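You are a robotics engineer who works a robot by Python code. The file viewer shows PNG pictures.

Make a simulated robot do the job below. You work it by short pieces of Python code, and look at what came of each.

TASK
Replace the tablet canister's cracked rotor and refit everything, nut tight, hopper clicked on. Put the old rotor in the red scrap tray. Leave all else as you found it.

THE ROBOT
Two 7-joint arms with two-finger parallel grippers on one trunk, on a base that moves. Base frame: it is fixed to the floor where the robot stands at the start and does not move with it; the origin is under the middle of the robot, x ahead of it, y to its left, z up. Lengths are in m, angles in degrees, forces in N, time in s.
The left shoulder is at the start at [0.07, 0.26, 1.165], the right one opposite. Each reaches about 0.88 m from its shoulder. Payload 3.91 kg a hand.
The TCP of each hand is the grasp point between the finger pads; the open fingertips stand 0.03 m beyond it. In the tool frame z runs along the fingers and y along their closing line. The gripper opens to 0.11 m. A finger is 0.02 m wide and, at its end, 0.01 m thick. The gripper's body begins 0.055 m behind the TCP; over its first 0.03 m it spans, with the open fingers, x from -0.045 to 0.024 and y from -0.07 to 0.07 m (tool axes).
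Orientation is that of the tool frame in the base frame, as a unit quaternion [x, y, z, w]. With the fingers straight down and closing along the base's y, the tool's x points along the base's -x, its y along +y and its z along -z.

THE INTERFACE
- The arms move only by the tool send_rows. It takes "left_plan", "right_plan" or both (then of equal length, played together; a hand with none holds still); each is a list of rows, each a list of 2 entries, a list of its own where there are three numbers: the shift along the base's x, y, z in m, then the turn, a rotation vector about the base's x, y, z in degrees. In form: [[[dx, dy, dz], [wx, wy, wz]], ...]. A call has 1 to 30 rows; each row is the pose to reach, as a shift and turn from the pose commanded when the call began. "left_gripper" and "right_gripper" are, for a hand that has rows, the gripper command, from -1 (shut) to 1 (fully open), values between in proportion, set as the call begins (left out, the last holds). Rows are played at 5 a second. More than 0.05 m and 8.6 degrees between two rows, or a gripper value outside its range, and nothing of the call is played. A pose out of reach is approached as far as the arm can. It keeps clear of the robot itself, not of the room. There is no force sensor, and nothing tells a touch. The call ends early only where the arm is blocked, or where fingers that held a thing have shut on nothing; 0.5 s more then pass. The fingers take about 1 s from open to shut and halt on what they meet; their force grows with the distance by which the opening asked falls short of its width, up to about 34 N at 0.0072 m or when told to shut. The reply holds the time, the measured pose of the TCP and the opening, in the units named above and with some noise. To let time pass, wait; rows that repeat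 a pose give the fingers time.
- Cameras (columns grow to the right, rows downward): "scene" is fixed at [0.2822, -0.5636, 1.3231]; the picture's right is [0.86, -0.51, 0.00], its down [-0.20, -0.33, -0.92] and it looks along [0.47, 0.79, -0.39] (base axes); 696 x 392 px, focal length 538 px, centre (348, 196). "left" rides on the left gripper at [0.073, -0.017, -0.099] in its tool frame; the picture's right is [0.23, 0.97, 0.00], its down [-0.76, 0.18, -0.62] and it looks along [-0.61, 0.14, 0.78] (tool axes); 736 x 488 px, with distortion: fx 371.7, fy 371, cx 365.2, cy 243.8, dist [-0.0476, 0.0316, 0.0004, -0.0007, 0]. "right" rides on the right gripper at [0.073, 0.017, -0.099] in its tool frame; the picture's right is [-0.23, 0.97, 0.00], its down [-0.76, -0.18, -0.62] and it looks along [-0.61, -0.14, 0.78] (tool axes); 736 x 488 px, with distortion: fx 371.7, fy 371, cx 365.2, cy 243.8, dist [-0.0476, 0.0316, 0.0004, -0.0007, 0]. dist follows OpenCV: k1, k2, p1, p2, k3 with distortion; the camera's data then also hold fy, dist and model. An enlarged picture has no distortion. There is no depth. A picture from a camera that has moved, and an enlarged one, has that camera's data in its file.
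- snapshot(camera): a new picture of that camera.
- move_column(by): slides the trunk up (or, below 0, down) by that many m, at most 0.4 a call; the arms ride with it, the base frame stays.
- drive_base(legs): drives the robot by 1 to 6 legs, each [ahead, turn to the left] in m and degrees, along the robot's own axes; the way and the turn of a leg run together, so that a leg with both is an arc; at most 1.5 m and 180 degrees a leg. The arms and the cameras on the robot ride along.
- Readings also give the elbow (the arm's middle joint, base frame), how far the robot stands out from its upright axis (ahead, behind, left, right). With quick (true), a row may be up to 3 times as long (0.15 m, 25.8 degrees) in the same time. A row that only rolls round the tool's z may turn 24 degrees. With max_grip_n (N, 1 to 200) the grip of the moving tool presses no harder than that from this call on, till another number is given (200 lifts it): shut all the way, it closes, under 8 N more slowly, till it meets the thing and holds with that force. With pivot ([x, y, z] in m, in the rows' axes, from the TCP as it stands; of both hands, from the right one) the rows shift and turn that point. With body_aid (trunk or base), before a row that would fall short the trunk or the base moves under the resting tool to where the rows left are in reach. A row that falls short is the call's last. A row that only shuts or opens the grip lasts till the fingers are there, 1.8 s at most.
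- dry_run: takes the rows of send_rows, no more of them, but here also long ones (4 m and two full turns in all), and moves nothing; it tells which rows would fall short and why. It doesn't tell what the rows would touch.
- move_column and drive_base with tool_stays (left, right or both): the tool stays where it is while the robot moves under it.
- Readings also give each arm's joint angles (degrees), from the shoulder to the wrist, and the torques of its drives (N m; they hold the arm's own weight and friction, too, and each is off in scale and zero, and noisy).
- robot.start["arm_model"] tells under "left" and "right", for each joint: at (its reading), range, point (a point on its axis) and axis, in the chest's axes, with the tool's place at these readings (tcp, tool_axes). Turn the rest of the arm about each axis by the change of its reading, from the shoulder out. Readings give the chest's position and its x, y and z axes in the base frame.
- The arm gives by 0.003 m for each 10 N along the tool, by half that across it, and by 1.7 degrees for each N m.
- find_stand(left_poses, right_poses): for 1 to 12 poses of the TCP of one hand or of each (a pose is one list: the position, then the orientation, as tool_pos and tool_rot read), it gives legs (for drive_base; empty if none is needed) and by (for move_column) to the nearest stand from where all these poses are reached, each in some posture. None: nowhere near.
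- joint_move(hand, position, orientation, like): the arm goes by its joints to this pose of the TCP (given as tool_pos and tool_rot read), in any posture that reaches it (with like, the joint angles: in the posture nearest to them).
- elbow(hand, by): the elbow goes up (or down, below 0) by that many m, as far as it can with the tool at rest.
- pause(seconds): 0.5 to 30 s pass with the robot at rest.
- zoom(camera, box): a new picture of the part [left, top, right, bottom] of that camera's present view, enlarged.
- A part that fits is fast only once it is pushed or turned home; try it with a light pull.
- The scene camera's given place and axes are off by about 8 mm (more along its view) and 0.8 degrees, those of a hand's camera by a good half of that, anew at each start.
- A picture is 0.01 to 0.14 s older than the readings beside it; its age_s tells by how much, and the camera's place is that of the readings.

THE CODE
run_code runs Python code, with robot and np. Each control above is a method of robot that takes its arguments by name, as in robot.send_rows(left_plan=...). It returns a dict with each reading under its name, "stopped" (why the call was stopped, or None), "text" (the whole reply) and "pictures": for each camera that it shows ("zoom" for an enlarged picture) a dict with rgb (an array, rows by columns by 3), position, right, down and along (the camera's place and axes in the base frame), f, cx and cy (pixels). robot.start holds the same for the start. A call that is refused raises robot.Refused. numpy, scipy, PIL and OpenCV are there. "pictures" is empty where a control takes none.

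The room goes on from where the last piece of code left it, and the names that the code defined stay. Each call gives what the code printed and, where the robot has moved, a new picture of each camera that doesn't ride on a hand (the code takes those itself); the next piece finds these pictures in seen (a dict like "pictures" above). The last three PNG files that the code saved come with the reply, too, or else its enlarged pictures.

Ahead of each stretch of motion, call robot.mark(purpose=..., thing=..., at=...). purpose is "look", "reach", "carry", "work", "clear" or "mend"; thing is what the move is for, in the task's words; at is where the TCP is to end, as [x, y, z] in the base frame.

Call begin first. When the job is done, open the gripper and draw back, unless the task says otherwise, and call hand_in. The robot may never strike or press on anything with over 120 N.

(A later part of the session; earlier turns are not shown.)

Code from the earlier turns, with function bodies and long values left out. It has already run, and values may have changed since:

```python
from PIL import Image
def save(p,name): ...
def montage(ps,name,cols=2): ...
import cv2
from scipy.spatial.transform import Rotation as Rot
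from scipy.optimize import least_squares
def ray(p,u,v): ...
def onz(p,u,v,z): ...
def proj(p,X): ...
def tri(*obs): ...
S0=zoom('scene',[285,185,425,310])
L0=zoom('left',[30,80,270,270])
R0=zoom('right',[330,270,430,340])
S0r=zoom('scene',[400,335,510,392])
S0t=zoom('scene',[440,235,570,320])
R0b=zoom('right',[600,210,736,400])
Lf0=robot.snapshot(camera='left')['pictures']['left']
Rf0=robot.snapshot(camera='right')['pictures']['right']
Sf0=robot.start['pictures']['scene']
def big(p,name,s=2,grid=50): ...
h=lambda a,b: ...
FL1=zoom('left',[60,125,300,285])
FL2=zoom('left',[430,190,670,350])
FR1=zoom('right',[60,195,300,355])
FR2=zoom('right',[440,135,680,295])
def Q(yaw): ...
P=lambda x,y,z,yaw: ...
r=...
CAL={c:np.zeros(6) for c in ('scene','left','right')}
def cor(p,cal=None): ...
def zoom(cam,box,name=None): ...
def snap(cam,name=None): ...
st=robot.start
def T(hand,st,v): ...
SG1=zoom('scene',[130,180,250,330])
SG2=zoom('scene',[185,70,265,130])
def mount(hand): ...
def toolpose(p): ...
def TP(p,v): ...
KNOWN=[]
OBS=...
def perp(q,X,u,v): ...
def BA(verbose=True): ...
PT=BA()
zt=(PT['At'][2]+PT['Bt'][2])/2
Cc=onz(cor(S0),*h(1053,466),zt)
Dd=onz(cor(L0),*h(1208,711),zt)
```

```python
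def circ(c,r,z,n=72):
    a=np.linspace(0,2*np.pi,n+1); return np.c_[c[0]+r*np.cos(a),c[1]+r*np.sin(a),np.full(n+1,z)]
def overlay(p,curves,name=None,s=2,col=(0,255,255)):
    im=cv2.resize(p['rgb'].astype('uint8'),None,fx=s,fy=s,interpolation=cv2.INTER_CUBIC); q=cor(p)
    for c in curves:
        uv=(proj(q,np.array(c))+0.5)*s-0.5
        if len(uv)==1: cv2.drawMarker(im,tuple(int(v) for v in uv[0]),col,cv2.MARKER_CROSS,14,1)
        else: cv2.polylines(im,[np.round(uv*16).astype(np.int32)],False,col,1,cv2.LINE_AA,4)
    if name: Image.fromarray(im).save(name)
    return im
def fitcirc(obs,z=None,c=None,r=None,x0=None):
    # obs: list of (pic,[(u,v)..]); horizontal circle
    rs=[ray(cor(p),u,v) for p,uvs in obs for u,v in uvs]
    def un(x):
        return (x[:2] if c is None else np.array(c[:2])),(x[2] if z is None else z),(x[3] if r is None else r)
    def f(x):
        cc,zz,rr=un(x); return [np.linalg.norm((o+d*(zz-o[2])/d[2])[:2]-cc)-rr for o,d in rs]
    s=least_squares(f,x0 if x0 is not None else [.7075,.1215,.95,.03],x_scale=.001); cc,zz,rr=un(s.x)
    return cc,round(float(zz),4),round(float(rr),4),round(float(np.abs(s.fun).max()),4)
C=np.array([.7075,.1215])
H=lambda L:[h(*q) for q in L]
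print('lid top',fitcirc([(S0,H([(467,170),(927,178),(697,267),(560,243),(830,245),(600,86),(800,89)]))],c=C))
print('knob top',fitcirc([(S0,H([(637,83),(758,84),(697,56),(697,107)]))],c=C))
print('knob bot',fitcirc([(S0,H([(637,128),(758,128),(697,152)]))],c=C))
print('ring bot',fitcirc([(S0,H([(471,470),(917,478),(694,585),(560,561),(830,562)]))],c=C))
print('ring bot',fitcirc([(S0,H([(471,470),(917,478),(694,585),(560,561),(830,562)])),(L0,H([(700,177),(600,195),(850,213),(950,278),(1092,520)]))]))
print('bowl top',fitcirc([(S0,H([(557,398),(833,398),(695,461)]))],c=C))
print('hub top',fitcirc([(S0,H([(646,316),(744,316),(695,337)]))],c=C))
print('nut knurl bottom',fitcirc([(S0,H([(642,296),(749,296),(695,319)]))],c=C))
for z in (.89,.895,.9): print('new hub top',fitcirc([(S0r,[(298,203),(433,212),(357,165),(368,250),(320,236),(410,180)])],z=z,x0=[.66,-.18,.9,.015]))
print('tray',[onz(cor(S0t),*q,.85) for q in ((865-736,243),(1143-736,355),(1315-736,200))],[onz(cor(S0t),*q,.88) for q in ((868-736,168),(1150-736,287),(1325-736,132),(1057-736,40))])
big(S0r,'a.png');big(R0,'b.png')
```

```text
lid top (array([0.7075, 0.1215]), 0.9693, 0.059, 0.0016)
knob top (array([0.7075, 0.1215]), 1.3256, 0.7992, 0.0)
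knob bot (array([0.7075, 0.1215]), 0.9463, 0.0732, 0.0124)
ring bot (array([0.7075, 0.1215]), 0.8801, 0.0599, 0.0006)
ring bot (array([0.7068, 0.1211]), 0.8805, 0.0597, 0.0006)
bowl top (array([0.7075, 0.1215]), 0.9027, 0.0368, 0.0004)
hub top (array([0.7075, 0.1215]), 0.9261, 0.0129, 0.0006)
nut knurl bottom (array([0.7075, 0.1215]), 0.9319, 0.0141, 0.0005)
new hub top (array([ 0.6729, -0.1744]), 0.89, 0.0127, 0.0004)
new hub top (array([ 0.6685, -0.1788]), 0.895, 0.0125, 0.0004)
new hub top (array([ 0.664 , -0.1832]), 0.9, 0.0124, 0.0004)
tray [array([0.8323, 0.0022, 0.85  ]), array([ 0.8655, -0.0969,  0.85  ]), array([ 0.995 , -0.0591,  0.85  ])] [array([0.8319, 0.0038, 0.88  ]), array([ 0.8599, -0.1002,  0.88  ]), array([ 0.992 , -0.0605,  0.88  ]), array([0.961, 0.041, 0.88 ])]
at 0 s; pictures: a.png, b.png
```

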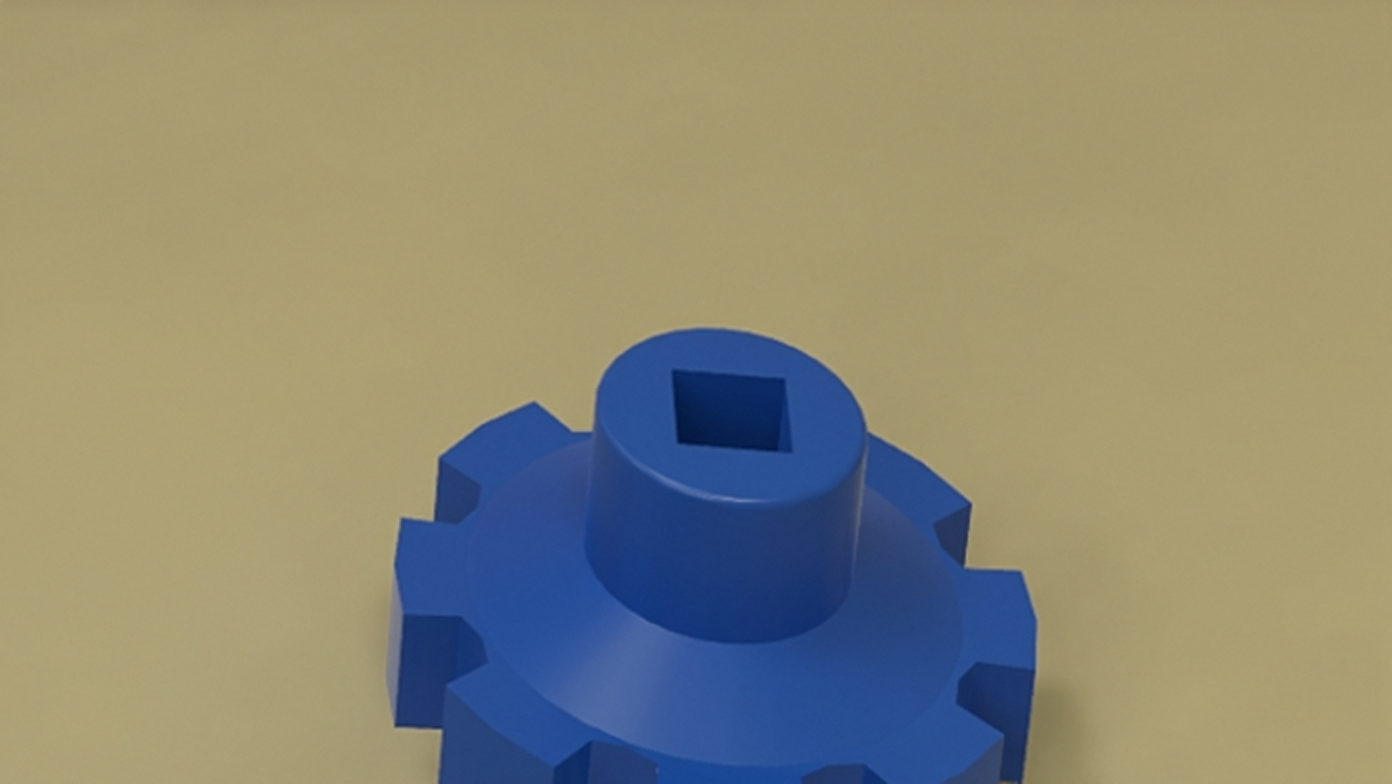

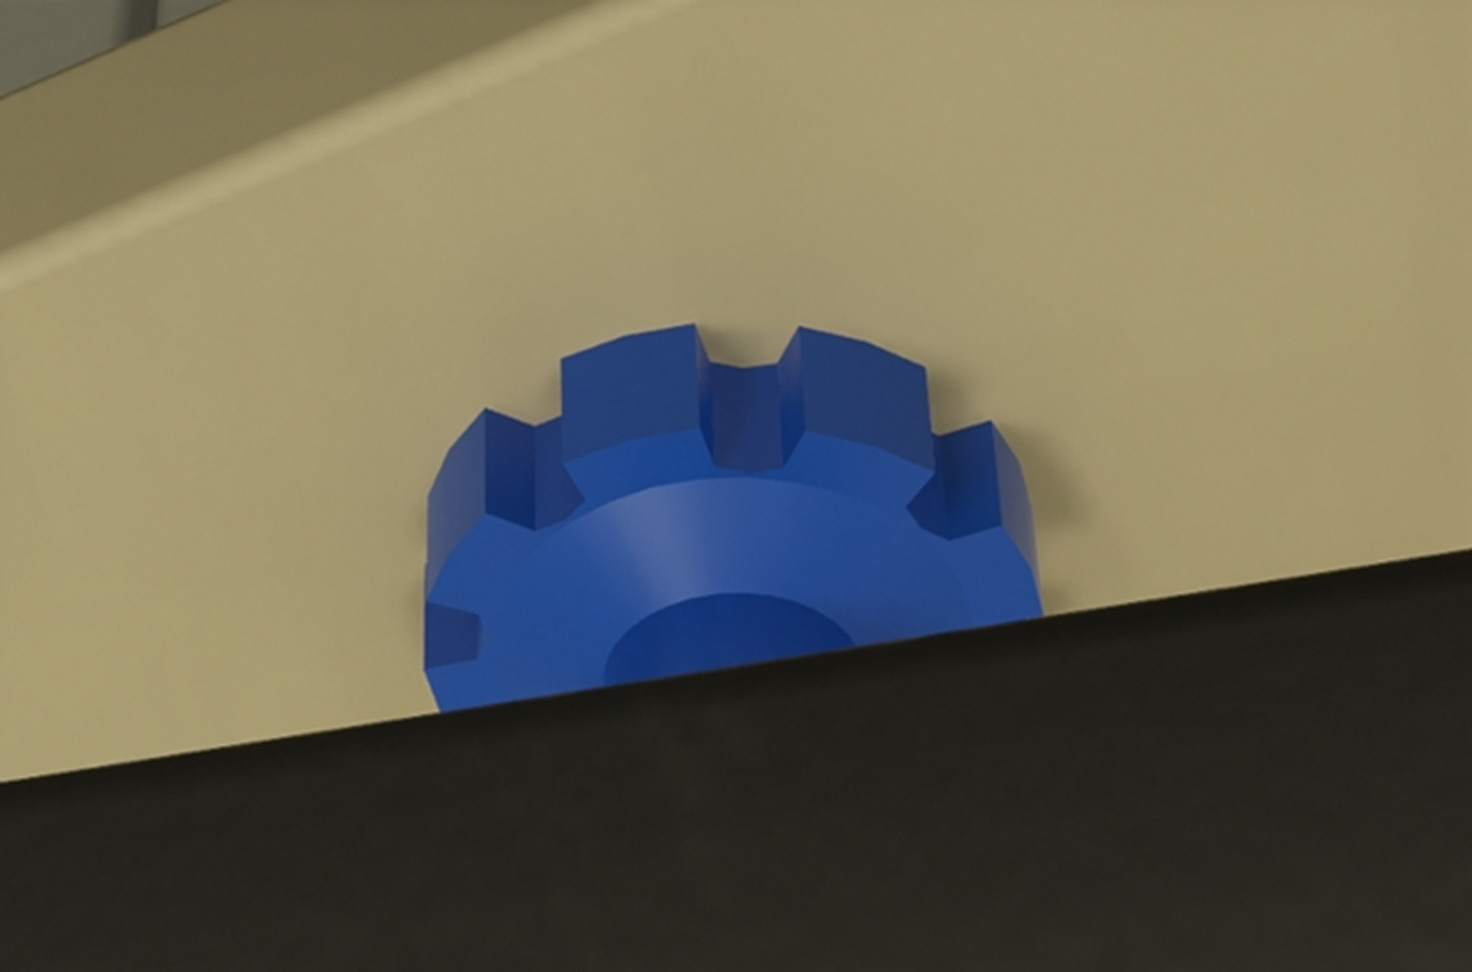

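```python
print('knob top',fitcirc([(S0,H([(637,83),(758,84),(697,56),(697,107)]))],c=C,x0=[0,0,.99,.015]))
print('knob bot',fitcirc([(S0,H([(637,128),(758,128),(697,152)]))],c=C,x0=[0,0,.98,.015]))
print('neck bot',fitcirc([(S0,H([(654,162),(740,162),(697,179)]))],c=C,x0=[0,0,.97,.01]))
print('rotor bottom',fitcirc([(R0,H([(486,408),(561,358),(695,323),(800,326),(925,367),(991,421)]))],z=.85,x0=[.67,-.18,.85,.03]))
for z in (.864,.866):
  print('rotor top',fitcirc([(R0,H([(486,512),(564,463),(701,428),(806,431),(934,471),(1001,526),(426,601),(425,669)]))],z=z,x0=[.67,-.18,.85,.03]))
  print('rotor top',fitcirc([(S0r,H([(535,402),(439,457),(401,518),(404,614),(447,685),(1003,736),(1034,670),(1021,572),(971,504)]))],z=z,x0=[.67,-.18,.85,.03]))
sq=np.array([onz(cor(S0r),*q,.89) for q in H([(672,370),(785,379),(793,452),(678,443)])]);print(sq,[ (round(np.linalg.norm(sq[i]-sq[i-1]),4),round(np.degrees(np.arctan2(*(sq[i]-sq[i-1])[1::-1]))%90,1)) for i in range(4)])
AM=st['arm_model']
def FK(hand,q):
    m=AM[hand];R=np.eye(3);t=np.zeros(3);pts=[]
    for a,p,q0,qi in zip(m['axis'],m['point'],m['at'],q):
        a=np.array(a)/np.linalg.norm(a);p=np.array(p);pts.append(R@p+t)
        Ri=Rot.from_rotvec(a*np.radians(qi-q0)).as_matrix(); t=t+R@(p-Ri@p);R=R@Ri
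    return R@np.array(m['tcp'])+t,R@np.array(m['tool_axes']).T,pts
def IK(hand,pos,yaw,q0):
    Rd=Rot.from_quat(Q(yaw)).as_matrix();rg=np.array(AM[hand]['range'],float);rg[6]=[-999,999]
    def f(q):
        p,R,_=FK(hand,q);return np.r_[(p-pos)*1000,Rot.from_matrix(R@Rd.T).as_rotvec()*300,(q-q0)[:6]*0.003]
    s=least_squares(f,np.clip(q0,rg[:,0]+.1,rg[:,1]-.1),bounds=(rg[:,0],rg[:,1]));return s.x.round(0),round(float(np.linalg.norm(s.fun[:6])),1)
for adv,hd,dz in((.2,16,0),(.22,16,0),(.22,16,0.05)):
    print(adv,hd,dz);Rb=Rot.from_euler('z',hd,degrees=True);b=Rb.apply([adv,0,0])+[0,0,1.165+dz]
    for hand,X in (('left',[.7075,.1215,1.0]),('left',[.7075,.1215,1.1]),('left',[.75,.134,.96]),('left',[.6,.3,.97]),('right',[.7075,.1215,.95]),('right',[.7075,.1215,1.03]),('right',[.9,-.03,.9]),('right',[.673,-.174,.9])):
        print(hand,X,IK(hand,Rb.inv().apply(np.array(X)-b),16-hd,np.array(AM[hand]['at'])))
Sc=cor(Sf0);Lc=cor(Lf0);Rc=cor(Rf0)
Rt16=Rot.from_euler('z',-16.2,degrees=True)
print('table left edge',Rt16.apply([onz(Lc,*q,.85) for q in ((528,0),(502,150),(478,290))]))
print('card front',Rt16.apply([onz(Lc,*q,.85) for q in ((466,250),(170,264))]))
print('table front',Rt16.apply([onz(Rc,*q,.85) for q in ((736,112),(296,300),(313,327))]))
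print('legs',Rt16.apply([onz(Rc,*q,0) for q in ((347,106),(328,118),(593,135))]))
```

```text
knob top (array([0.7075, 0.1215]), 0.993, 0.0163, 0.0012)
knob bot (array([0.7075, 0.1215]), 0.9799, 0.0156, 0.0004)
neck bot (array([0.7075, 0.1215]), 0.9704, 0.0111, 0.0004)
rotor bottom (array([ 0.6778, -0.1707]), 0.85, 0.0306, 0.0)
rotor top (array([ 0.6779, -0.1708]), 0.864, 0.0308, 0.0001)
rotor top (array([ 0.6768, -0.1707]), 0.864, 0.031, 0.0001)
rotor top (array([ 0.6756, -0.1704]), 0.866, 0.0306, 0.0001)
rotor top (array([ 0.6751, -0.1724]), 0.866, 0.0308, 0.0001)
[[ 0.6723 -0.1666  0.89  ]
 [ 0.6809 -0.1732  0.89  ]
 [ 0.6744 -0.1815  0.89  ]
 [ 0.6658 -0.175   0.89  ]] [(np.float64(0.0106), np.float64(52.1)), (np.float64(0.0108), np.float64(52.5)), (np.float64(0.0106), np.float64(52.3)), (np.float64(0.0108), np.float64(52.7))]
0.2 16 0
left [0.7075, 0.1215, 1.0] (array([ 117.,  -15., -114.,   74.,  -67.,   33.,  180.]), 0.0)
left [0.7075, 0.1215, 1.1] (array([ 127.,  -16., -114.,   67.,  -72.,   46.,  173.]), 0.0)
left [0.75, 0.134, 0.96] (array([ 111.,  -19., -121.,   61.,  -65.,   36.,  172.]), 0.0)
left [0.6, 0.3, 0.97] (array([ 117.,   17., -114.,  116.,  -65.,   16.,  187.]), 0.0)
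right [0.7075, 0.1215, 0.95] (array([ 105.,   11., -103.,   96.,  -78.,   13., -185.]), 0.0)
right [0.7075, 0.1215, 1.03] (array([ 113.,   11., -100.,   95.,  -83.,   22., -186.]), 0.0)
right [0.9, -0.03, 0.9] (array([ 100.,   19., -118.,   58.,  -73.,   21., -230.]), 0.0)
right [0.673, -0.174, 0.9] (array([  99.,   57., -102.,  130.,  -83.,    1., -198.]), 0.0)
0.22 16 0
left [0.7075, 0.1215, 1.0] (array([ 117.,  -14., -112.,   79.,  -66.,   31.,  184.]), 0.0)
left [0.7075, 0.1215, 1.1] (array([ 128.,  -14., -110.,   73.,  -72.,   44.,  178.]), 0.0)
left [0.75, 0.134, 0.96] (array([ 112.,  -17., -118.,   67.,  -65.,   32.,  176.]), 0.0)
left [0.6, 0.3, 0.97] (array([ 117.,   17., -113.,  120.,  -64.,   15.,  191.]), 0.0)
right [0.7075, 0.1215, 0.95] (array([ 104.,   11., -102.,  101.,  -79.,   12., -180.]), 0.0)
right [0.7075, 0.1215, 1.03] (array([ 113.,   12.,  -98.,  100.,  -83.,   21., -182.]), 0.0)
right [0.9, -0.03, 0.9] (array([ 100.,   23., -115.,   66.,  -75.,   17., -227.]), 0.0)
right [0.673, -0.174, 0.9] (array([  99.,   59., -101.,  135.,  -84.,    0., -195.]), 0.0)
0.22 16 0.05
left [0.7075, 0.1215, 1.0] (array([ 112.,  -14., -114.,   80.,  -64.,   26.,  186.]), 0.0)
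left [0.7075, 0.1215, 1.1] (array([ 122.,  -14., -110.,   77.,  -69.,   37.,  182.]), 0.0)
left [0.75, 0.134, 0.96] (array([ 106.,  -17., -120.,   67.,  -63.,   28.,  177.]), 0.0)
left [0.6, 0.3, 0.97] (array([ 111.,   16., -116.,  119.,  -63.,    8.,  191.]), 0.0)
right [0.7075, 0.1215, 0.95] (array([  99.,   11., -104.,  100.,  -76.,    7., -181.]), 0.0)
right [0.7075, 0.1215, 1.03] (array([ 108.,   12., -100.,  101.,  -80.,   16., -180.]), 0.0)
right [0.9, -0.03, 0.9] (array([  95.,   22., -115.,   64.,  -71.,   14., -227.]), 0.0)
right [0.673, -0.174, 0.9] (array([  92.,   58., -105.,  131.,  -79.,   -8., -198.]), 0.0)
table left edge [[0.5818 0.288  0.85  ]
 [0.7241 0.2889 0.85  ]
 [0.9471 0.2916 0.85  ]]
card front [[ 0.8681  0.2647  0.85  ]
 [ 0.8718 -0.148   0.85  ]]
table front [[ 0.5266  0.0744  0.85  ]
 [ 0.5316 -0.4445  0.85  ]
 [ 0.5908 -0.4567  0.85  ]]
legs [[ 0.5596 -0.4125  0.    ]
 [ 0.5627 -0.4865  0.    ]
 [ 1.0481  0.2695  0.    ]]
at 0 s; pictures: none, as the robot has not moved
```

```python
def show(r,hands=('left','right')):
    print('t',r['t'],'stopped',r['stopped'])
    for hd in hands:
        R=Rot.from_quat(r[hd+'_tool_rot'])*Rot.from_quat([0,1,0,0]).inv()
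        print(hd,r[hd+'_tool_pos'],'yaw/tilt',R.as_euler('zyx',degrees=True).round(2),'w',r[hd+'_width'],'q',r[hd+'_joint angles'],'tq',r[hd+'_joint torques'])
robot.mark(purpose='reach',thing='hopper',at=[.7075,.1215,1.005])
r=robot.drive_base(legs=[[0.215,10]]);print(r['text']);last=r
L1=snap('left','a.png');R1=snap('right','b.png')
```

```text
t: 2.1
left_tool_pos: [0.7067, 0.4165, 1.1385]
left_tool_rot: [-0.086, 0.996, 0.0, 0.0]
left_width: 0.1101
left_joint angles: [133.7, 28.1, -124.5, 84.9, -83.7, 38.3, 137.1]
left_joint torques: [22.29, -2.45, 8.0, -5.06, 0.0, 0.35, -0.19]
left_elbow: [0.4678, 0.4877, 1.3934]
right_tool_pos: [0.5963, -0.0398, 1.1003]
right_tool_rot: [-0.088, 0.996, 0.001, -0.001]
right_width: 0.11
right_joint angles: [121.6, 21.3, -83.0, 130.1, -83.7, 34.2, -157.4]
right_joint torques: [17.08, -0.07, 4.98, -6.28, -0.17, 0.23, -0.01]
right_elbow: [0.6495, -0.2814, 1.3568]
trunk travel left (down, up): [-0.675, 0.265]
robot x, y, heading: [0.216, 0.0197, 9.9]
stands out: [0.61, 0.284, 0.5, 0.436]
chest position: [0.2139, 0.0188, 1.1655]
chest axes: [[0.985, 0.1726, -0.0016], [-0.1726, 0.985, -0.0005], [0.0015, 0.0008, 1.0]]
at 2 s; pictures: scene, a.png, b.png
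```

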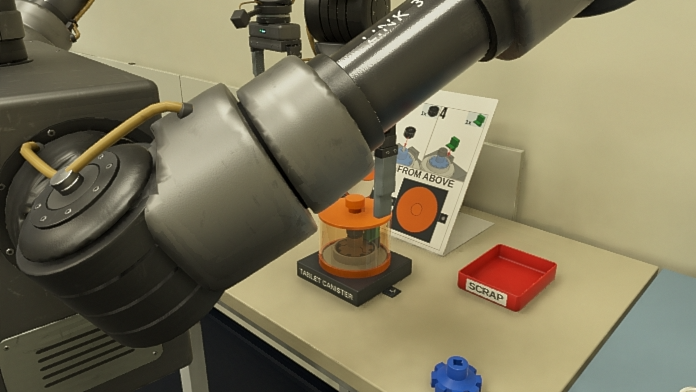

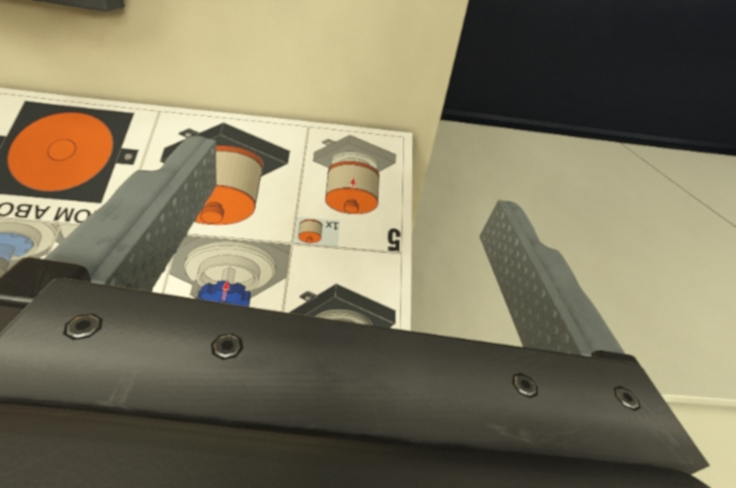

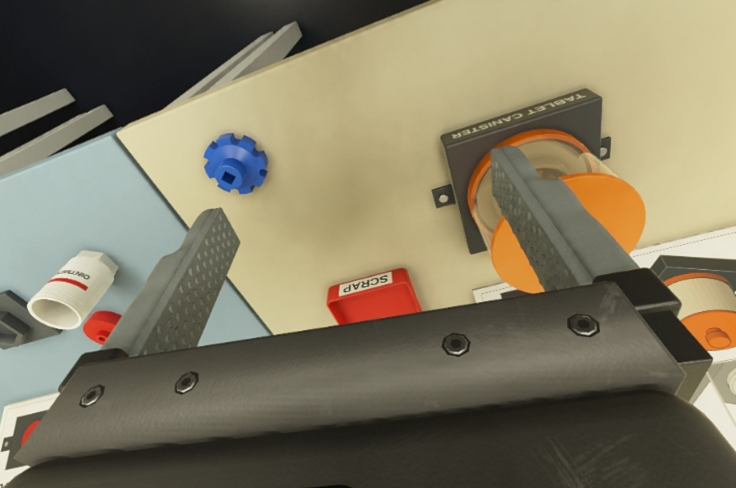

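```python
R1a=zoom('right',[410,80,680,260]);R1b=zoom('right',[176,122,298,203]);L1a=zoom('left',[0,80,420,340])
big(R1a,'a.png');big(R1b,'b.png');big(L1a,'c.png')
print(toolpose(R1a)[1],toolpose(L1a)[1])
```

```text
[ 0.5977 -0.0406  1.1001] [0.7058 0.4162 1.1382]
at 2 s; pictures: a.png, b.png, c.png
```

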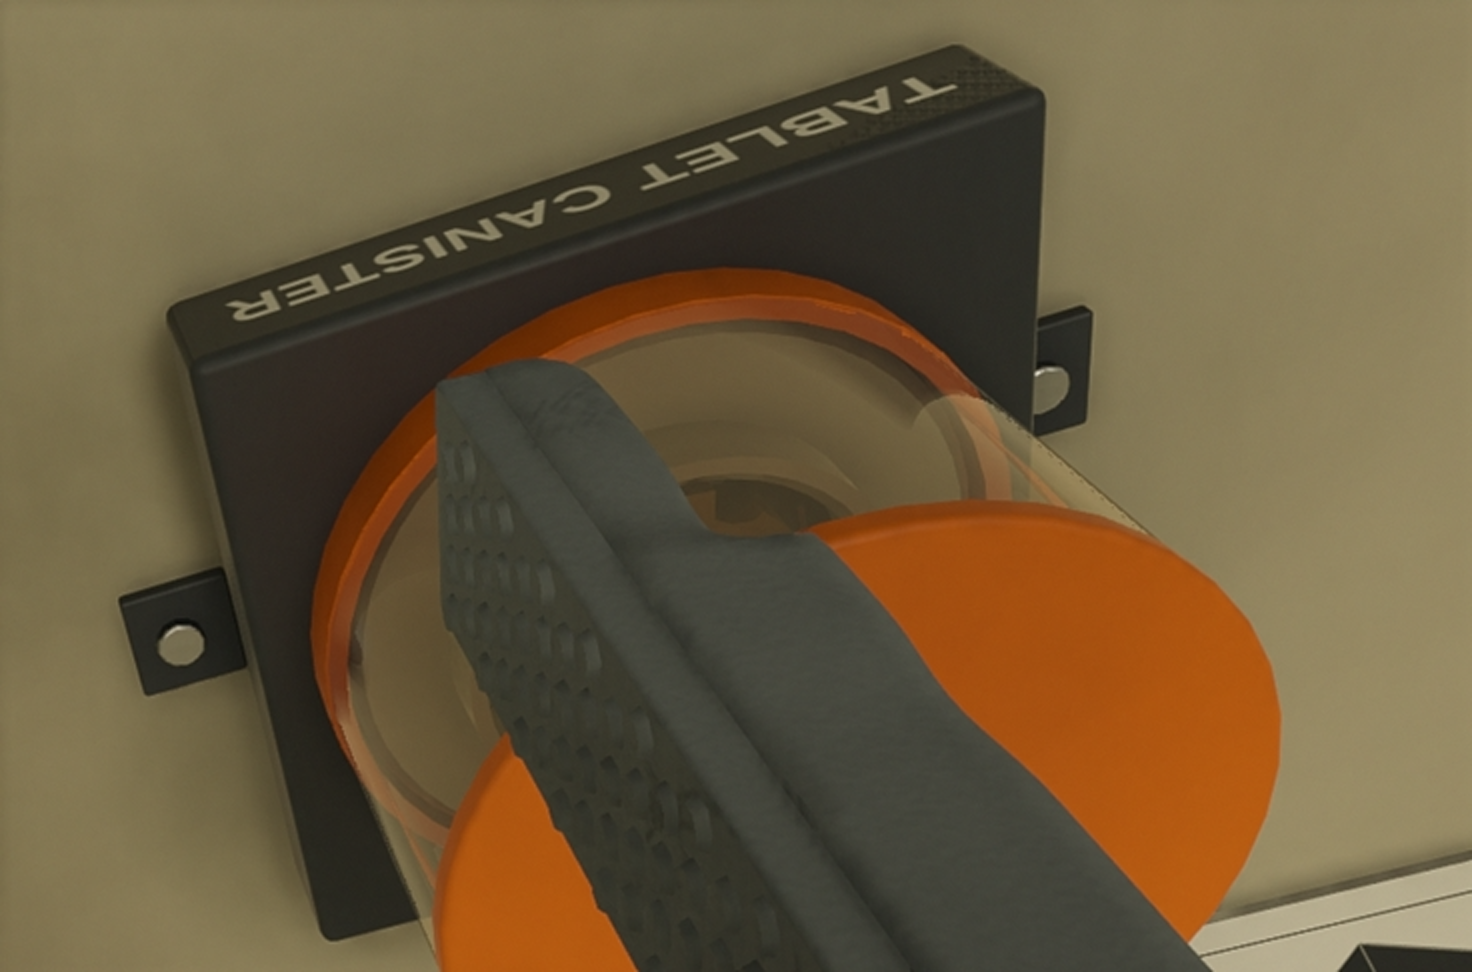

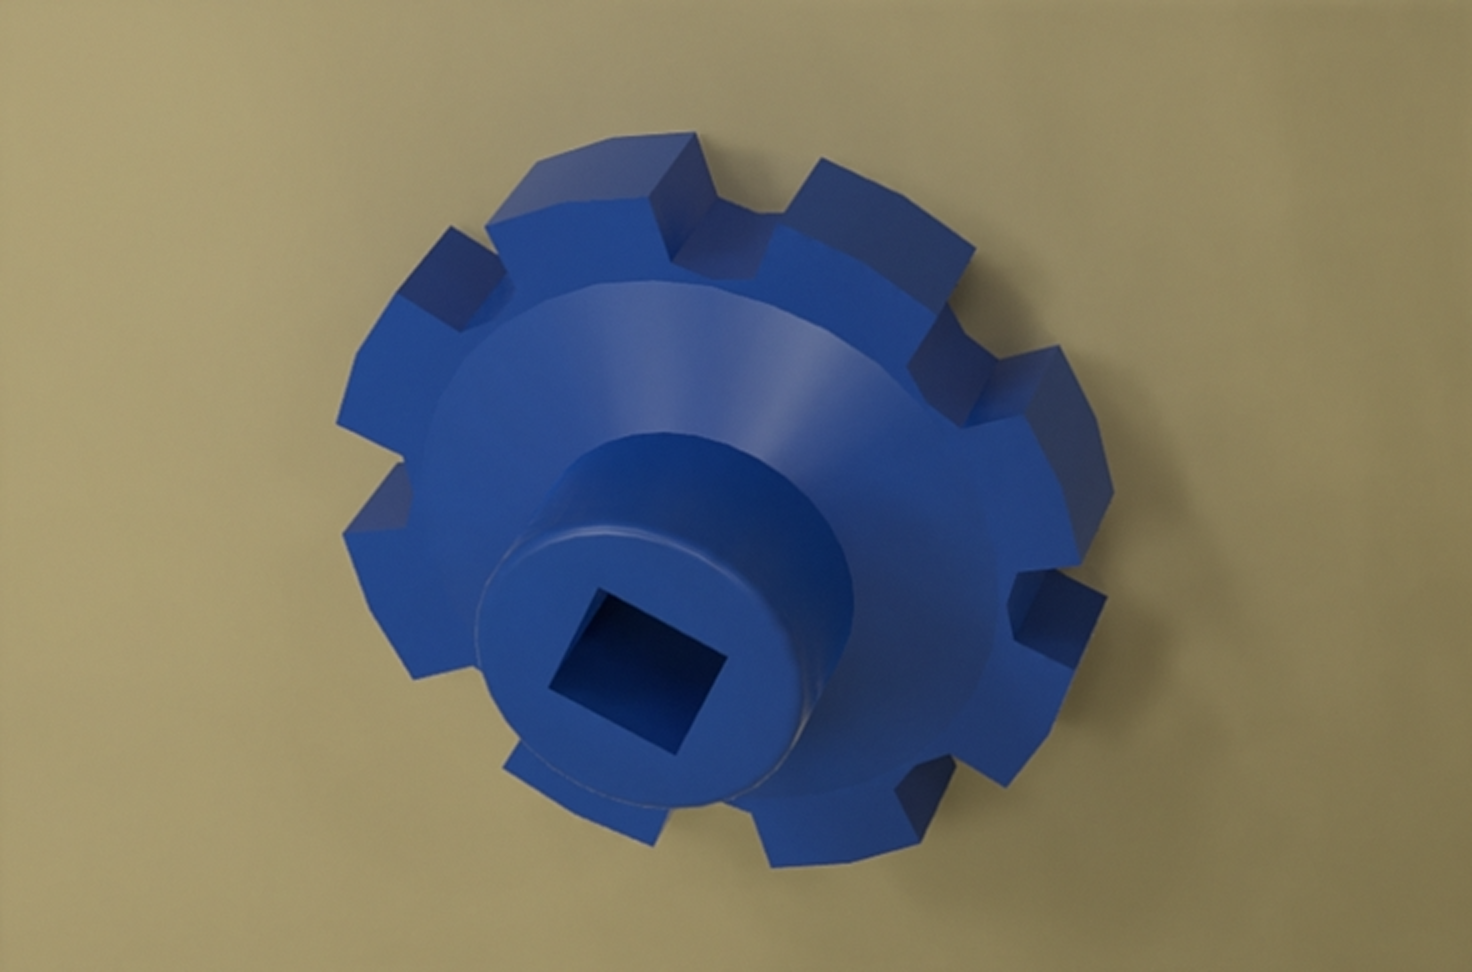

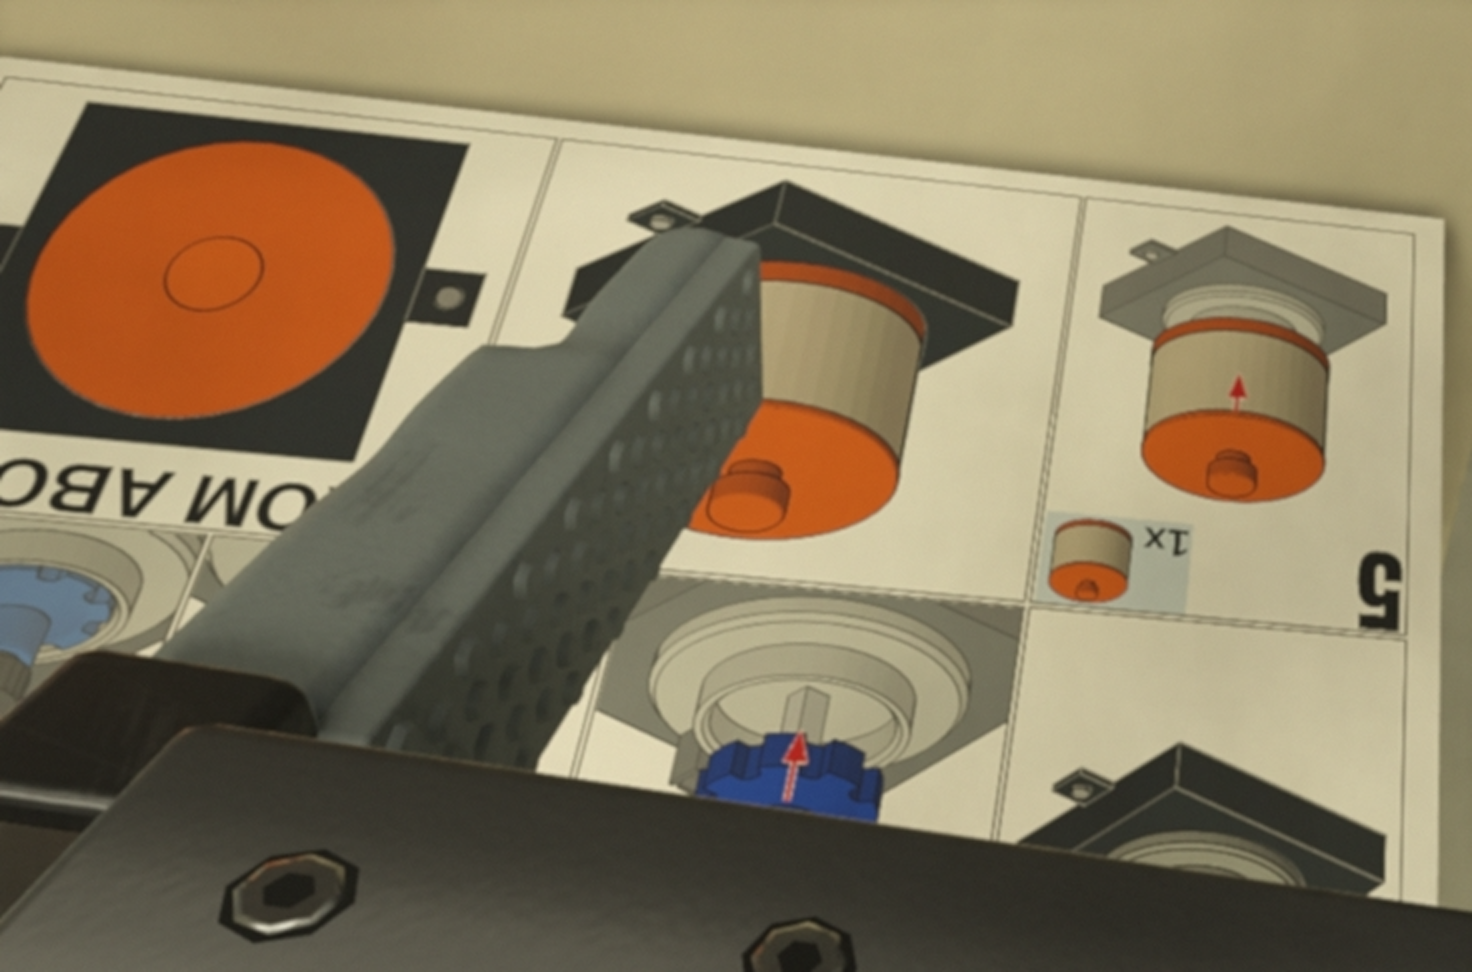

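```python
OBS['At'].append((R1a,*h(1043,94)));OBS['Ab'].append((R1a,*h(958,45)));OBS['Bt'].append((R1a,*h(197,368)));OBS['Bb'].append((R1a,*h(169,308)))
OBS['Ct']=[(S0,*h(1053,466)),(R1a,*h(327,938))]
OBS['boltL'].append((R1a,*h(1045,390)));OBS['boltR']=[(R1a,*h(181,645)),(S0,*h(929,653))]
# new rotor bore corners
for n,s_,r_ in (('q0',(672,370),(728,658)),('q1',(785,379),(676,755)),('q2',(793,452),(548,688)),('q3',(678,443),(600,587))): OBS[n]=[(S0r,*h(*s_)),(R1b,*h(*r_))]
OBS['t0']=[(R0,*h(695,323)),(R1b,*h(976,248))];OBS['t1']=[(R0,*h(800,326)),(R1b,*h(1060,345)),(S0r,*h(396,726))];OBS['t2']=[(R0,*h(561,358)),(R1b,*h(822,157))]
OBS['t1t']=[(R0,*h(806,431)),(R1b,*h(1024,416)),(S0r,*h(404,614))]
PT=BA()
print((PT['boltL']+PT['boltR'])/2,(PT['At']+PT['Ct'])/2, np.mean([PT['q%d'%i] for i in range(4)],0))
print('ring',fitcirc([(R1a,H([(725,267),(830,281),(600,291),(500,338),(400,428),(340,530),(312,640),(900,320)]))],z=.88,x0=[.7,.12,.88,.06]))
print('lid',fitcirc([(R1a,H([(900,510),(1000,501),(1100,516),(1200,572),(1258,645),(1281,730),(1260,835),(1200,928),(434,910),(470,790)]))],z=.968,x0=[.7,.12,.88,.06]))
```

```text
{'scene': array([ 0.021 , -0.0178, -0.0173, -0.015 , -0.0145,  0.0147]), 'left': array([-0.0017,  0.0005,  0.002 ,  0.0137,  0.0238,  0.0078]), 'right': array([ 0.0032,  0.0015, -0.0047,  0.0309,  0.0073, -0.0109])}
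[0.2, 0.5, 0.3, 0.4, 1.3, 0.3, 0.5, 0.7, 1.3, 2.7, 3.1, 0.4, 1.4, 1.8, 1.6]
At [0.6198 0.1721 0.866 ] [1.4, 1.4, 1.8, 1.0]
Ab [0.6187 0.1717 0.8385] [1.2, 1.5, 2.1, 1.1]
Bt [0.6617 0.0375 0.8644] [1.8, 1.1, 0.7]
Bb [0.6609 0.038  0.8359] [2.2, 1.1, 2.8, 0.9]
boltL [0.6807 0.2056 0.8442] [2.0, 2.0, 1.0]
Ct [0.7986 0.0792 0.8597] [1.5, 1.5]
boltR [0.7332 0.0445 0.8403] [1.2, 1.2]
q0 [ 0.6815 -0.1687  0.8714] [0.9, 0.9]
q1 [ 0.6905 -0.1756  0.8712] [1.0, 1.0]
q2 [ 0.6836 -0.1845  0.8716] [1.0, 1.0]
q3 [ 0.6746 -0.1776  0.8717] [1.0, 1.0]
t0 [ 0.6721 -0.1659  0.8081] [5.5, 5.5]
t1 [ 0.6687 -0.1532  0.8199] [5.7, 6.6, 5.3]
t2 [ 0.6583 -0.1756  0.823 ] [7.9, 7.9]
t1t [ 0.669  -0.1531  0.8349] [5.8, 6.7, 5.3]
[0.7069 0.125  0.8423] [0.7092 0.1257 0.8628] [ 0.6825 -0.1766  0.8715]
ring (array([0.6997, 0.1196]), 0.88, 0.059, 0.0008)
lid (array([0.7  , 0.118]), 0.968, 0.0592, 0.0005)
at 2 s; pictures: none, as the robot has not moved
```

```python
for n in ('t0','t1','t2','t1t'): OBS.pop(n)
PT=BA(False)
print([onz(cor(R0),*h(*q),.85) for q in((695,323),(800,326),(925,367),(991,421))]);print([onz(cor(R1b),*h(*q),.85) for q in((696,132),(822,157),(976,248),(1060,345))]);print(onz(cor(S0r),*h(396,726),.85))
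OBS['t0']=[(R0,*h(695,323)),(R1b,*h(696,132))];OBS['t1']=[(R0,*h(800,326)),(R1b,*h(822,157)),(S0r,*h(396,726))];OBS['t2']=[(R0,*h(991,421)),(R1b,*h(1060,345))]
PT=BA()
print((PT['boltL']+PT['boltR'])/2,(PT['At']+PT['Ct'])/2, np.mean([PT['q%d'%i] for i in range(4)],0))
print('ring',fitcirc([(R1a,H([(725,267),(830,281),(600,291),(500,338),(400,428),(340,530),(312,640),(900,320)]))],z=.88,x0=[.7,.12,.88,.06]))
print('lid',fitcirc([(R1a,H([(900,510),(1000,501),(1100,516),(1200,572),(1258,645),(1281,730),(1260,835),(1200,928),(434,910),(470,790)]))],z=.968,x0=[.7,.12,.88,.06]))
```

```text
[array([ 0.6466, -0.1679,  0.85  ]), array([ 0.6494, -0.158 ,  0.85  ]), array([ 0.6579, -0.1471,  0.85  ]), array([ 0.667 , -0.1421,  0.85  ])]
[array([ 0.6476, -0.1668,  0.85  ]), array([ 0.6502, -0.157 ,  0.85  ]), array([ 0.6587, -0.1462,  0.85  ]), array([ 0.6676, -0.1411,  0.85  ])]
[ 0.6493 -0.1589  0.85  ]
{'scene': array([ 0.0034, -0.0065,  0.0031,  0.0053,  0.0026, -0.0027]), 'left': array([ 0.0023, -0.0018,  0.0012, -0.0034, -0.0005, -0.0015]), 'right': array([ 0.0033, -0.0022, -0.0048,  0.0076,  0.0059,  0.0024])}
[0.3, 0.2, 0.2, 0.4, 0.4, 0.3, 0.1, 0.1, 0.3, 0.8, 0.8, 0.4, 0.9, 0.2, 0.1]
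At [0.6229 0.1678 0.8766] [0.4, 0.2, 0.1, 0.4]
Ab [0.6223 0.1672 0.8501] [0.7, 0.2, 0.3, 0.7]
Bt [0.6613 0.0359 0.878 ] [0.2, 0.4, 0.2]
Bb [0.6613 0.0353 0.8502] [0.1, 0.4, 0.1, 0.5]
boltL [0.6846 0.2001 0.8553] [0.2, 0.6, 0.5]
Ct [0.7919 0.0737 0.8787] [0.5, 0.5]
boltR [0.73   0.0417 0.8574] [0.1, 0.1]
q0 [ 0.6778 -0.163   0.8842] [0.1, 0.1]
q1 [ 0.6863 -0.1697  0.8842] [0.0, 0.0]
q2 [ 0.6797 -0.1783  0.8843] [0.1, 0.1]
q3 [ 0.6711 -0.1715  0.8842] [0.0, 0.0]
t0 [ 0.6484 -0.168   0.8476] [0.2, 0.2]
t1 [ 0.6506 -0.1578  0.8482] [0.3, 0.2, 0.2]
t2 [ 0.6684 -0.142   0.848 ] [0.3, 0.3]
[0.7073 0.1209 0.8564] [0.7074 0.1207 0.8777] [ 0.6787 -0.1706  0.8842]
ring (array([0.7068, 0.1205]), 0.88, 0.0591, 0.0009)
lid (array([0.7065, 0.1194]), 0.968, 0.0603, 0.0009)
at 2 s; pictures: none, as the robot has not moved
```

```python
from scipy.ndimage import gaussian_filter1d
C=np.array([.7072,.1207]);TH=16.1;U=np.array([np.cos(np.radians(TH)),np.sin(np.radians(TH))]);V=np.array([-U[1],U[0]])
CMD={'left':np.array([.7063,.4163,1.1384,9.9]),'right':np.array([.597,-.0402,1.1002,9.95])}
LOG=[]
def path(start,wps,v=.04,w=8.0,blend=.02,n=None,ramp=2.0):
    W=np.array([start]+[list(x) for x in wps],float)
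    d=np.diff(W,axis=0);L=np.maximum(np.maximum(np.linalg.norm(d[:,:3],axis=1)/v,np.abs(d[:,3])/w),1e-6)
    s=np.r_[0,np.cumsum(L)];N=1001;ss=np.linspace(0,s[-1],N)
    D=np.c_[[np.interp(ss,s,W[:,k]) for k in range(4)]].T
    if len(wps)>1 and blend>0:
        sg=min(blend/v/s[-1]*N/2,N/6);ext=np.r_[2*D[0]-D[:0:-1],D,2*D[-1]-D[-2::-1]]
        D=gaussian_filter1d(ext,sg,axis=0)[N-1:2*N-1]
    if n is None:n=int(np.ceil(s[-1]+ramp))
    tt=np.linspace(0,n,2001);a=max(min(ramp,n/2),1e-6);vel=np.minimum(1,np.minimum(tt,n-tt)/a);cs=np.cumsum(vel);cs/=cs[-1]
    f=np.interp(np.arange(1,n+1),tt,cs)
    out=np.c_[[np.interp(f*(N-1),np.arange(N),D[:,k]) for k in range(4)]].T;out[-1]=W[-1]
    return out
def rows(hand,P): return [[[float(x) for x in (p[:3]-CMD[hand][:3])],[0.,0.,float(p[3]-CMD[hand][3])]] for p in np.array(P)]
G=lambda w:float(np.clip(w/.11*2-1,-1,1))
def play(left=None,right=None,gl=None,gr=None,dry=False,quiet=False,**kw):
    global last
    pl={k:np.array(v,float) for k,v in (('left',left),('right',right)) if v is not None}
    n=max(len(v) for v in pl.values())
    for k in pl: pl[k]=np.r_[pl[k],np.repeat(pl[k][-1:],n-len(pl[k]),0)]
    a={k+'_plan':rows(k,v) for k,v in pl.items()}
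    if dry: r=robot.dry_run(**a);print(n,r['text']);return r
    if gl is not None:a['left_gripper']=G(gl)
    if gr is not None:a['right_gripper']=G(gr)
    r=robot.send_rows(**a,**kw);last=r
    for k,v in pl.items(): CMD[k]=v[-1].copy()
    LOG.append(({k:v.copy() for k,v in CMD.items()},{k:v for k,v in r.items() if k!='pictures'}))
    if r['stopped']: print('STOPPED',r['text'])
    elif not quiet:
        show(r,list(pl))
        for k in pl: print(' err mm',((np.array(r[k+'_tool_pos'])-CMD[k][:3])*1000).round(1),'cmd',CMD[k])
    return r
PL=path(CMD['left'],[[*(C+[0,.04]),1.065,-68],[*C,1.04,-74]],blend=.03)
print(PL)
play(left=np.r_[PL,[[*C,1.005,-74],[*C,1.1,-74]]],dry=True);
```

```text
[[  0.7063   0.4097   1.1365   7.9022]
 [  0.7064   0.3902   1.1309   1.9348]
 [  0.7065   0.3641   1.1234  -6.0047]
 [  0.7066   0.3381   1.1159 -13.9442]
 [  0.7067   0.312    1.1085 -21.8836]
 [  0.7068   0.286    1.101  -29.8231]
 [  0.7069   0.2599   1.0935 -37.7625]
 [  0.7069   0.2339   1.086  -45.702 ]
 [  0.707    0.2078   1.0785 -53.6414]
 [  0.7071   0.1817   1.071  -61.5746]
 [  0.7072   0.1537   1.06   -68.7529]
 [  0.7072   0.1291   1.0452 -72.7436]
 [  0.7072   0.1207   1.04   -74.    ]]
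15 every row is in reach
at 2 s; pictures: scene
```

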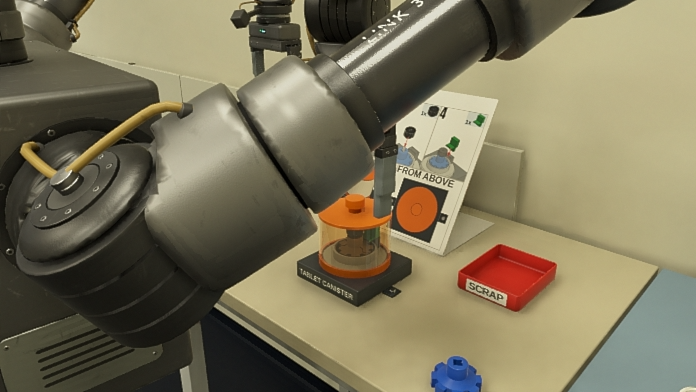

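```python
robot.mark(purpose='reach',thing='hopper',at=[*map(float,C),1.004])
r=play(left=PL,gl=.055)
L2=snap('left','a.png');L2a=zoom('left',[220,60,520,260]);big(L2a,'b.png');S2=zoom('scene',[300,150,420,230]);
overlay(S2,[circ(C,.0156,.98),circ(C,.0156,.993)]+[TP(L2,[[.01,y,0],[.01,y,.03],[-.01,y,.03],[-.01,y,0]]) for y in(-.0275,.0275)],'c.png');print(toolpose(L2))
```

```text
t 5.0 stopped None
left [0.7073, 0.1194, 1.0414] yaw/tilt [-73.9    0.11   0.23] w 0.0546 q [126.9, -1.7, -119.2, 93.3, -57.7, 35.2, 101.4] tq [22.68, 6.69, 7.48, -5.18, 0.04, 0.27, -0.2]
 err mm [ 0.1 -1.3  1.4] cmd [  0.7072   0.1207   1.04   -74.    ]
(array([[-0.2759,  0.9612,  0.    ],
       [ 0.9612,  0.2759,  0.0032],
       [ 0.0031,  0.0009, -1.    ]]), array([0.706 , 0.1202, 1.0404]))
at 5 s; pictures: scene, a.png, b.png, c.png
```

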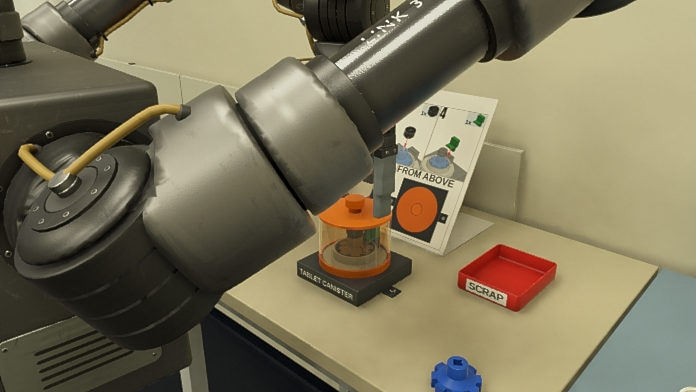

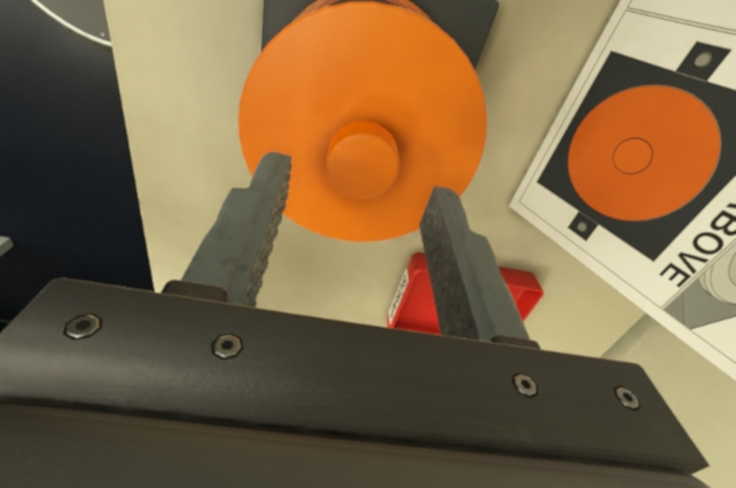

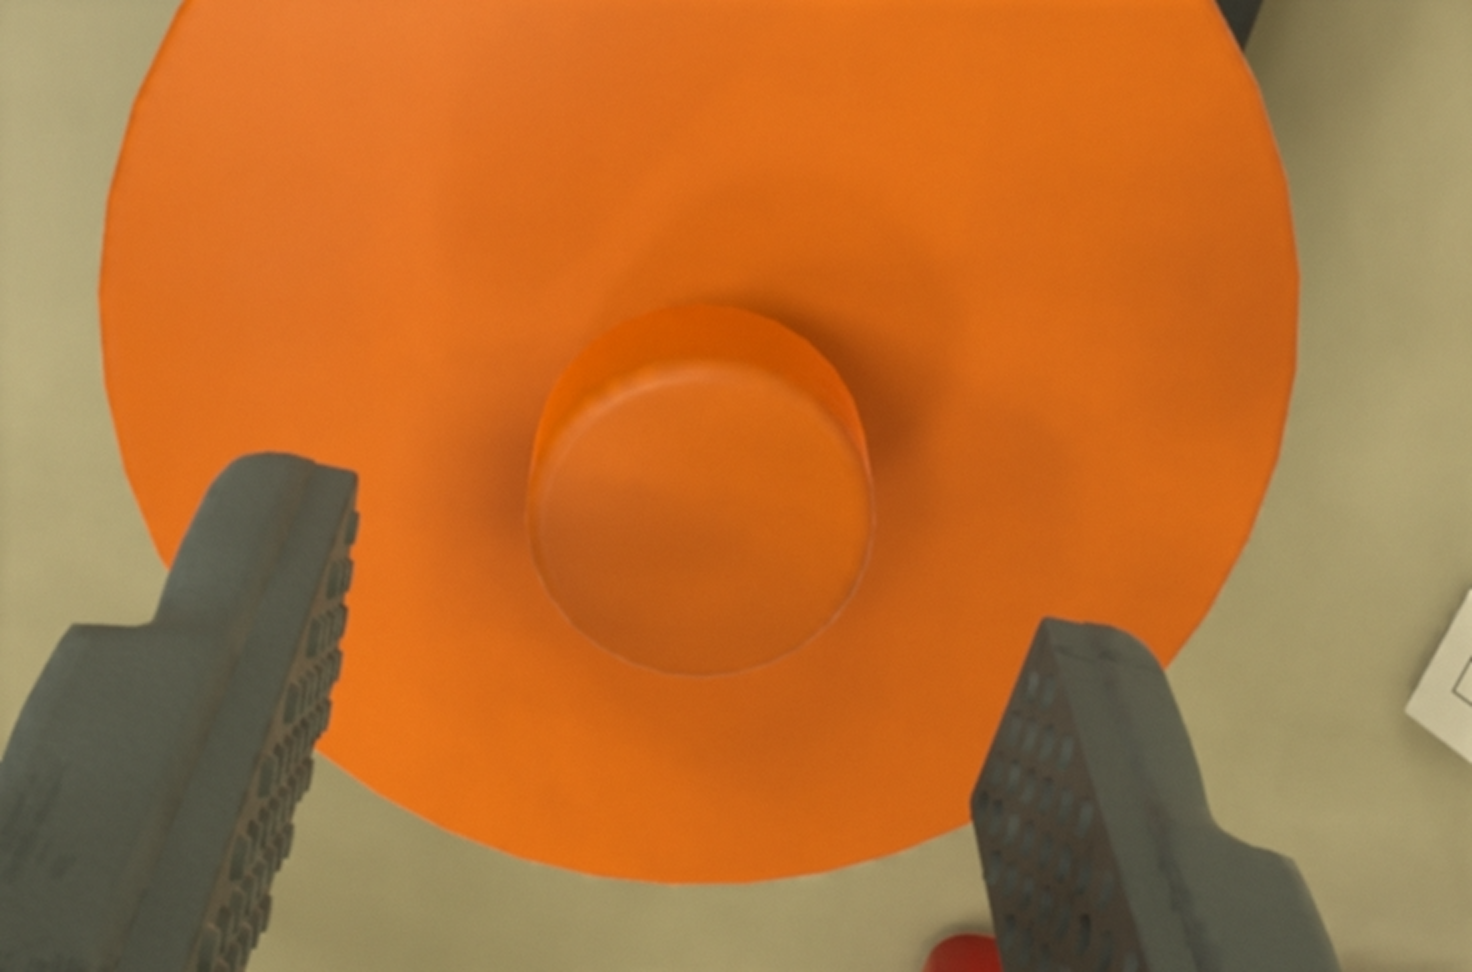

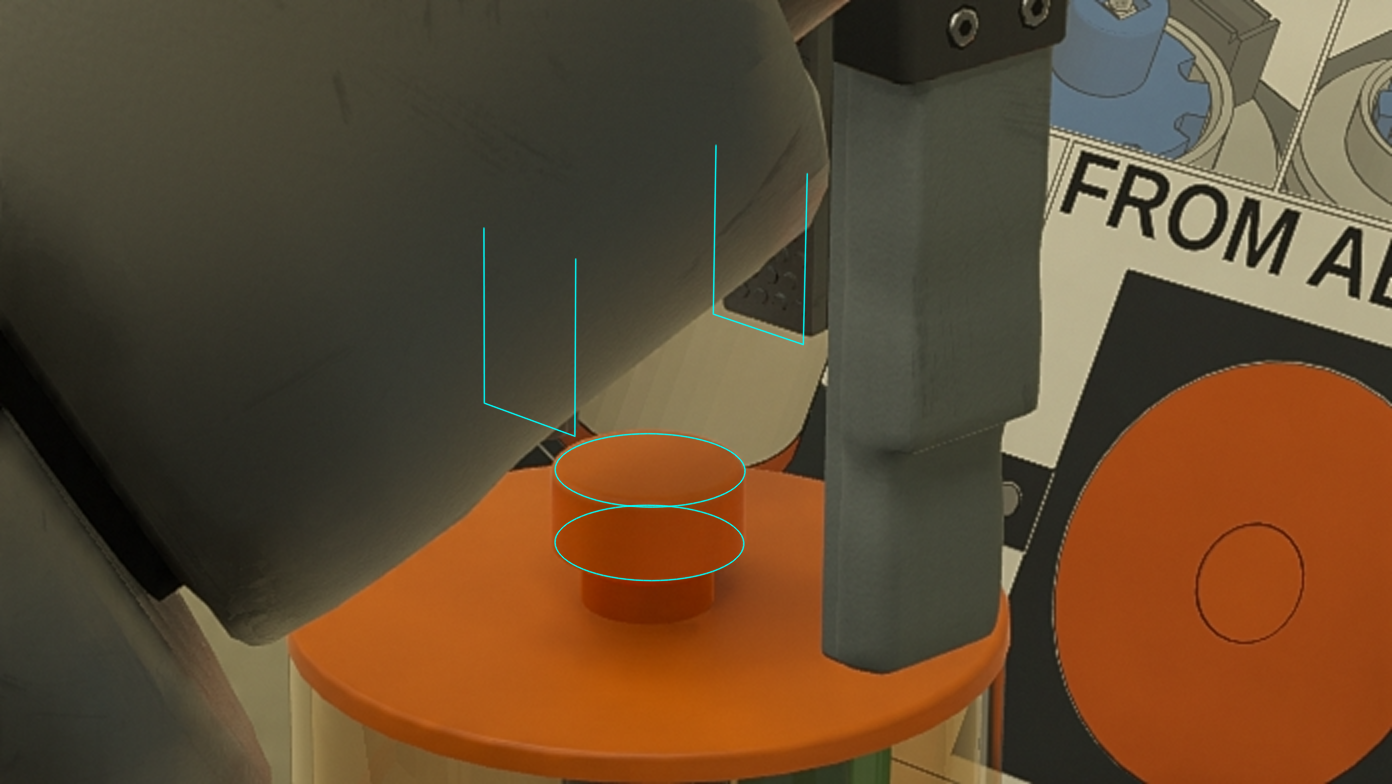

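```python
def ideal(p,cmd):
    # picture with the camera pose taken from the commanded tool pose
    Rm,tm=mount(p['cam']);Rt=Rot.from_quat(Q(cmd[3])).as_matrix();q=dict(p)
    q['position']=cmd[:3]+Rt@tm;q['right'],q['down'],q['along']=(Rt@Rm).T;return q
I=ideal(L2a,CMD['left'])
kt=H([(527,520),(875,520),(700,676),(575,628),(826,629),(540,575),(862,575)]);kb=H([(700,303),(640,316),(780,320),(580,354),(830,363)])
lid=H([(135,103),(100,290),(125,470),(400,806),(600,877),(750,883),(900,852),(1200,622),(1278,455),(1299,290),(1270,120)])
for nm,pts,zs in(('kt',kt,(.991,.993)),('kb',kb,(.979,.98)),('lid',lid,(.967,.969))):
    for z in zs: print(nm,fitcirc([(I,pts)],z=z,x0=[*C,z,.02]),fitcirc([(L2a,pts)],z=z,x0=[*C,z,.02]))
print(proj(cor(I),TP(I,[[.01,-.0274,.03],[.01,.0274,.03],[-.01,.0274,.03]]))*2)
```

```text
kt (array([0.7076, 0.1225]), 0.991, 0.0156, 0.0001) (array([0.7066, 0.1221]), 0.991, 0.0157, 0.0001)
kt (array([0.7072, 0.1234]), 0.993, 0.0154, 0.0001) (array([0.7061, 0.123 ]), 0.993, 0.0154, 0.0001)
kb (array([0.7074, 0.1232]), 0.979, 0.0153, 0.0001) (array([0.7063, 0.1228]), 0.979, 0.0154, 0.0001)
kb (array([0.7071, 0.1236]), 0.98, 0.0152, 0.0001) (array([0.7061, 0.1232]), 0.98, 0.0153, 0.0001)
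lid (array([0.7077, 0.1217]), 0.967, 0.0593, 0.0003) (array([0.7066, 0.1214]), 0.967, 0.0594, 0.0002)
lid (array([0.7073, 0.1225]), 0.969, 0.0586, 0.0003) (array([0.7062, 0.1222]), 0.969, 0.0587, 0.0002)
[[ 363.6887  469.8073]
 [1041.0081  613.015 ]
 [ 963.5983  807.8717]]
at 5 s; pictures: none, as the robot has not moved
```

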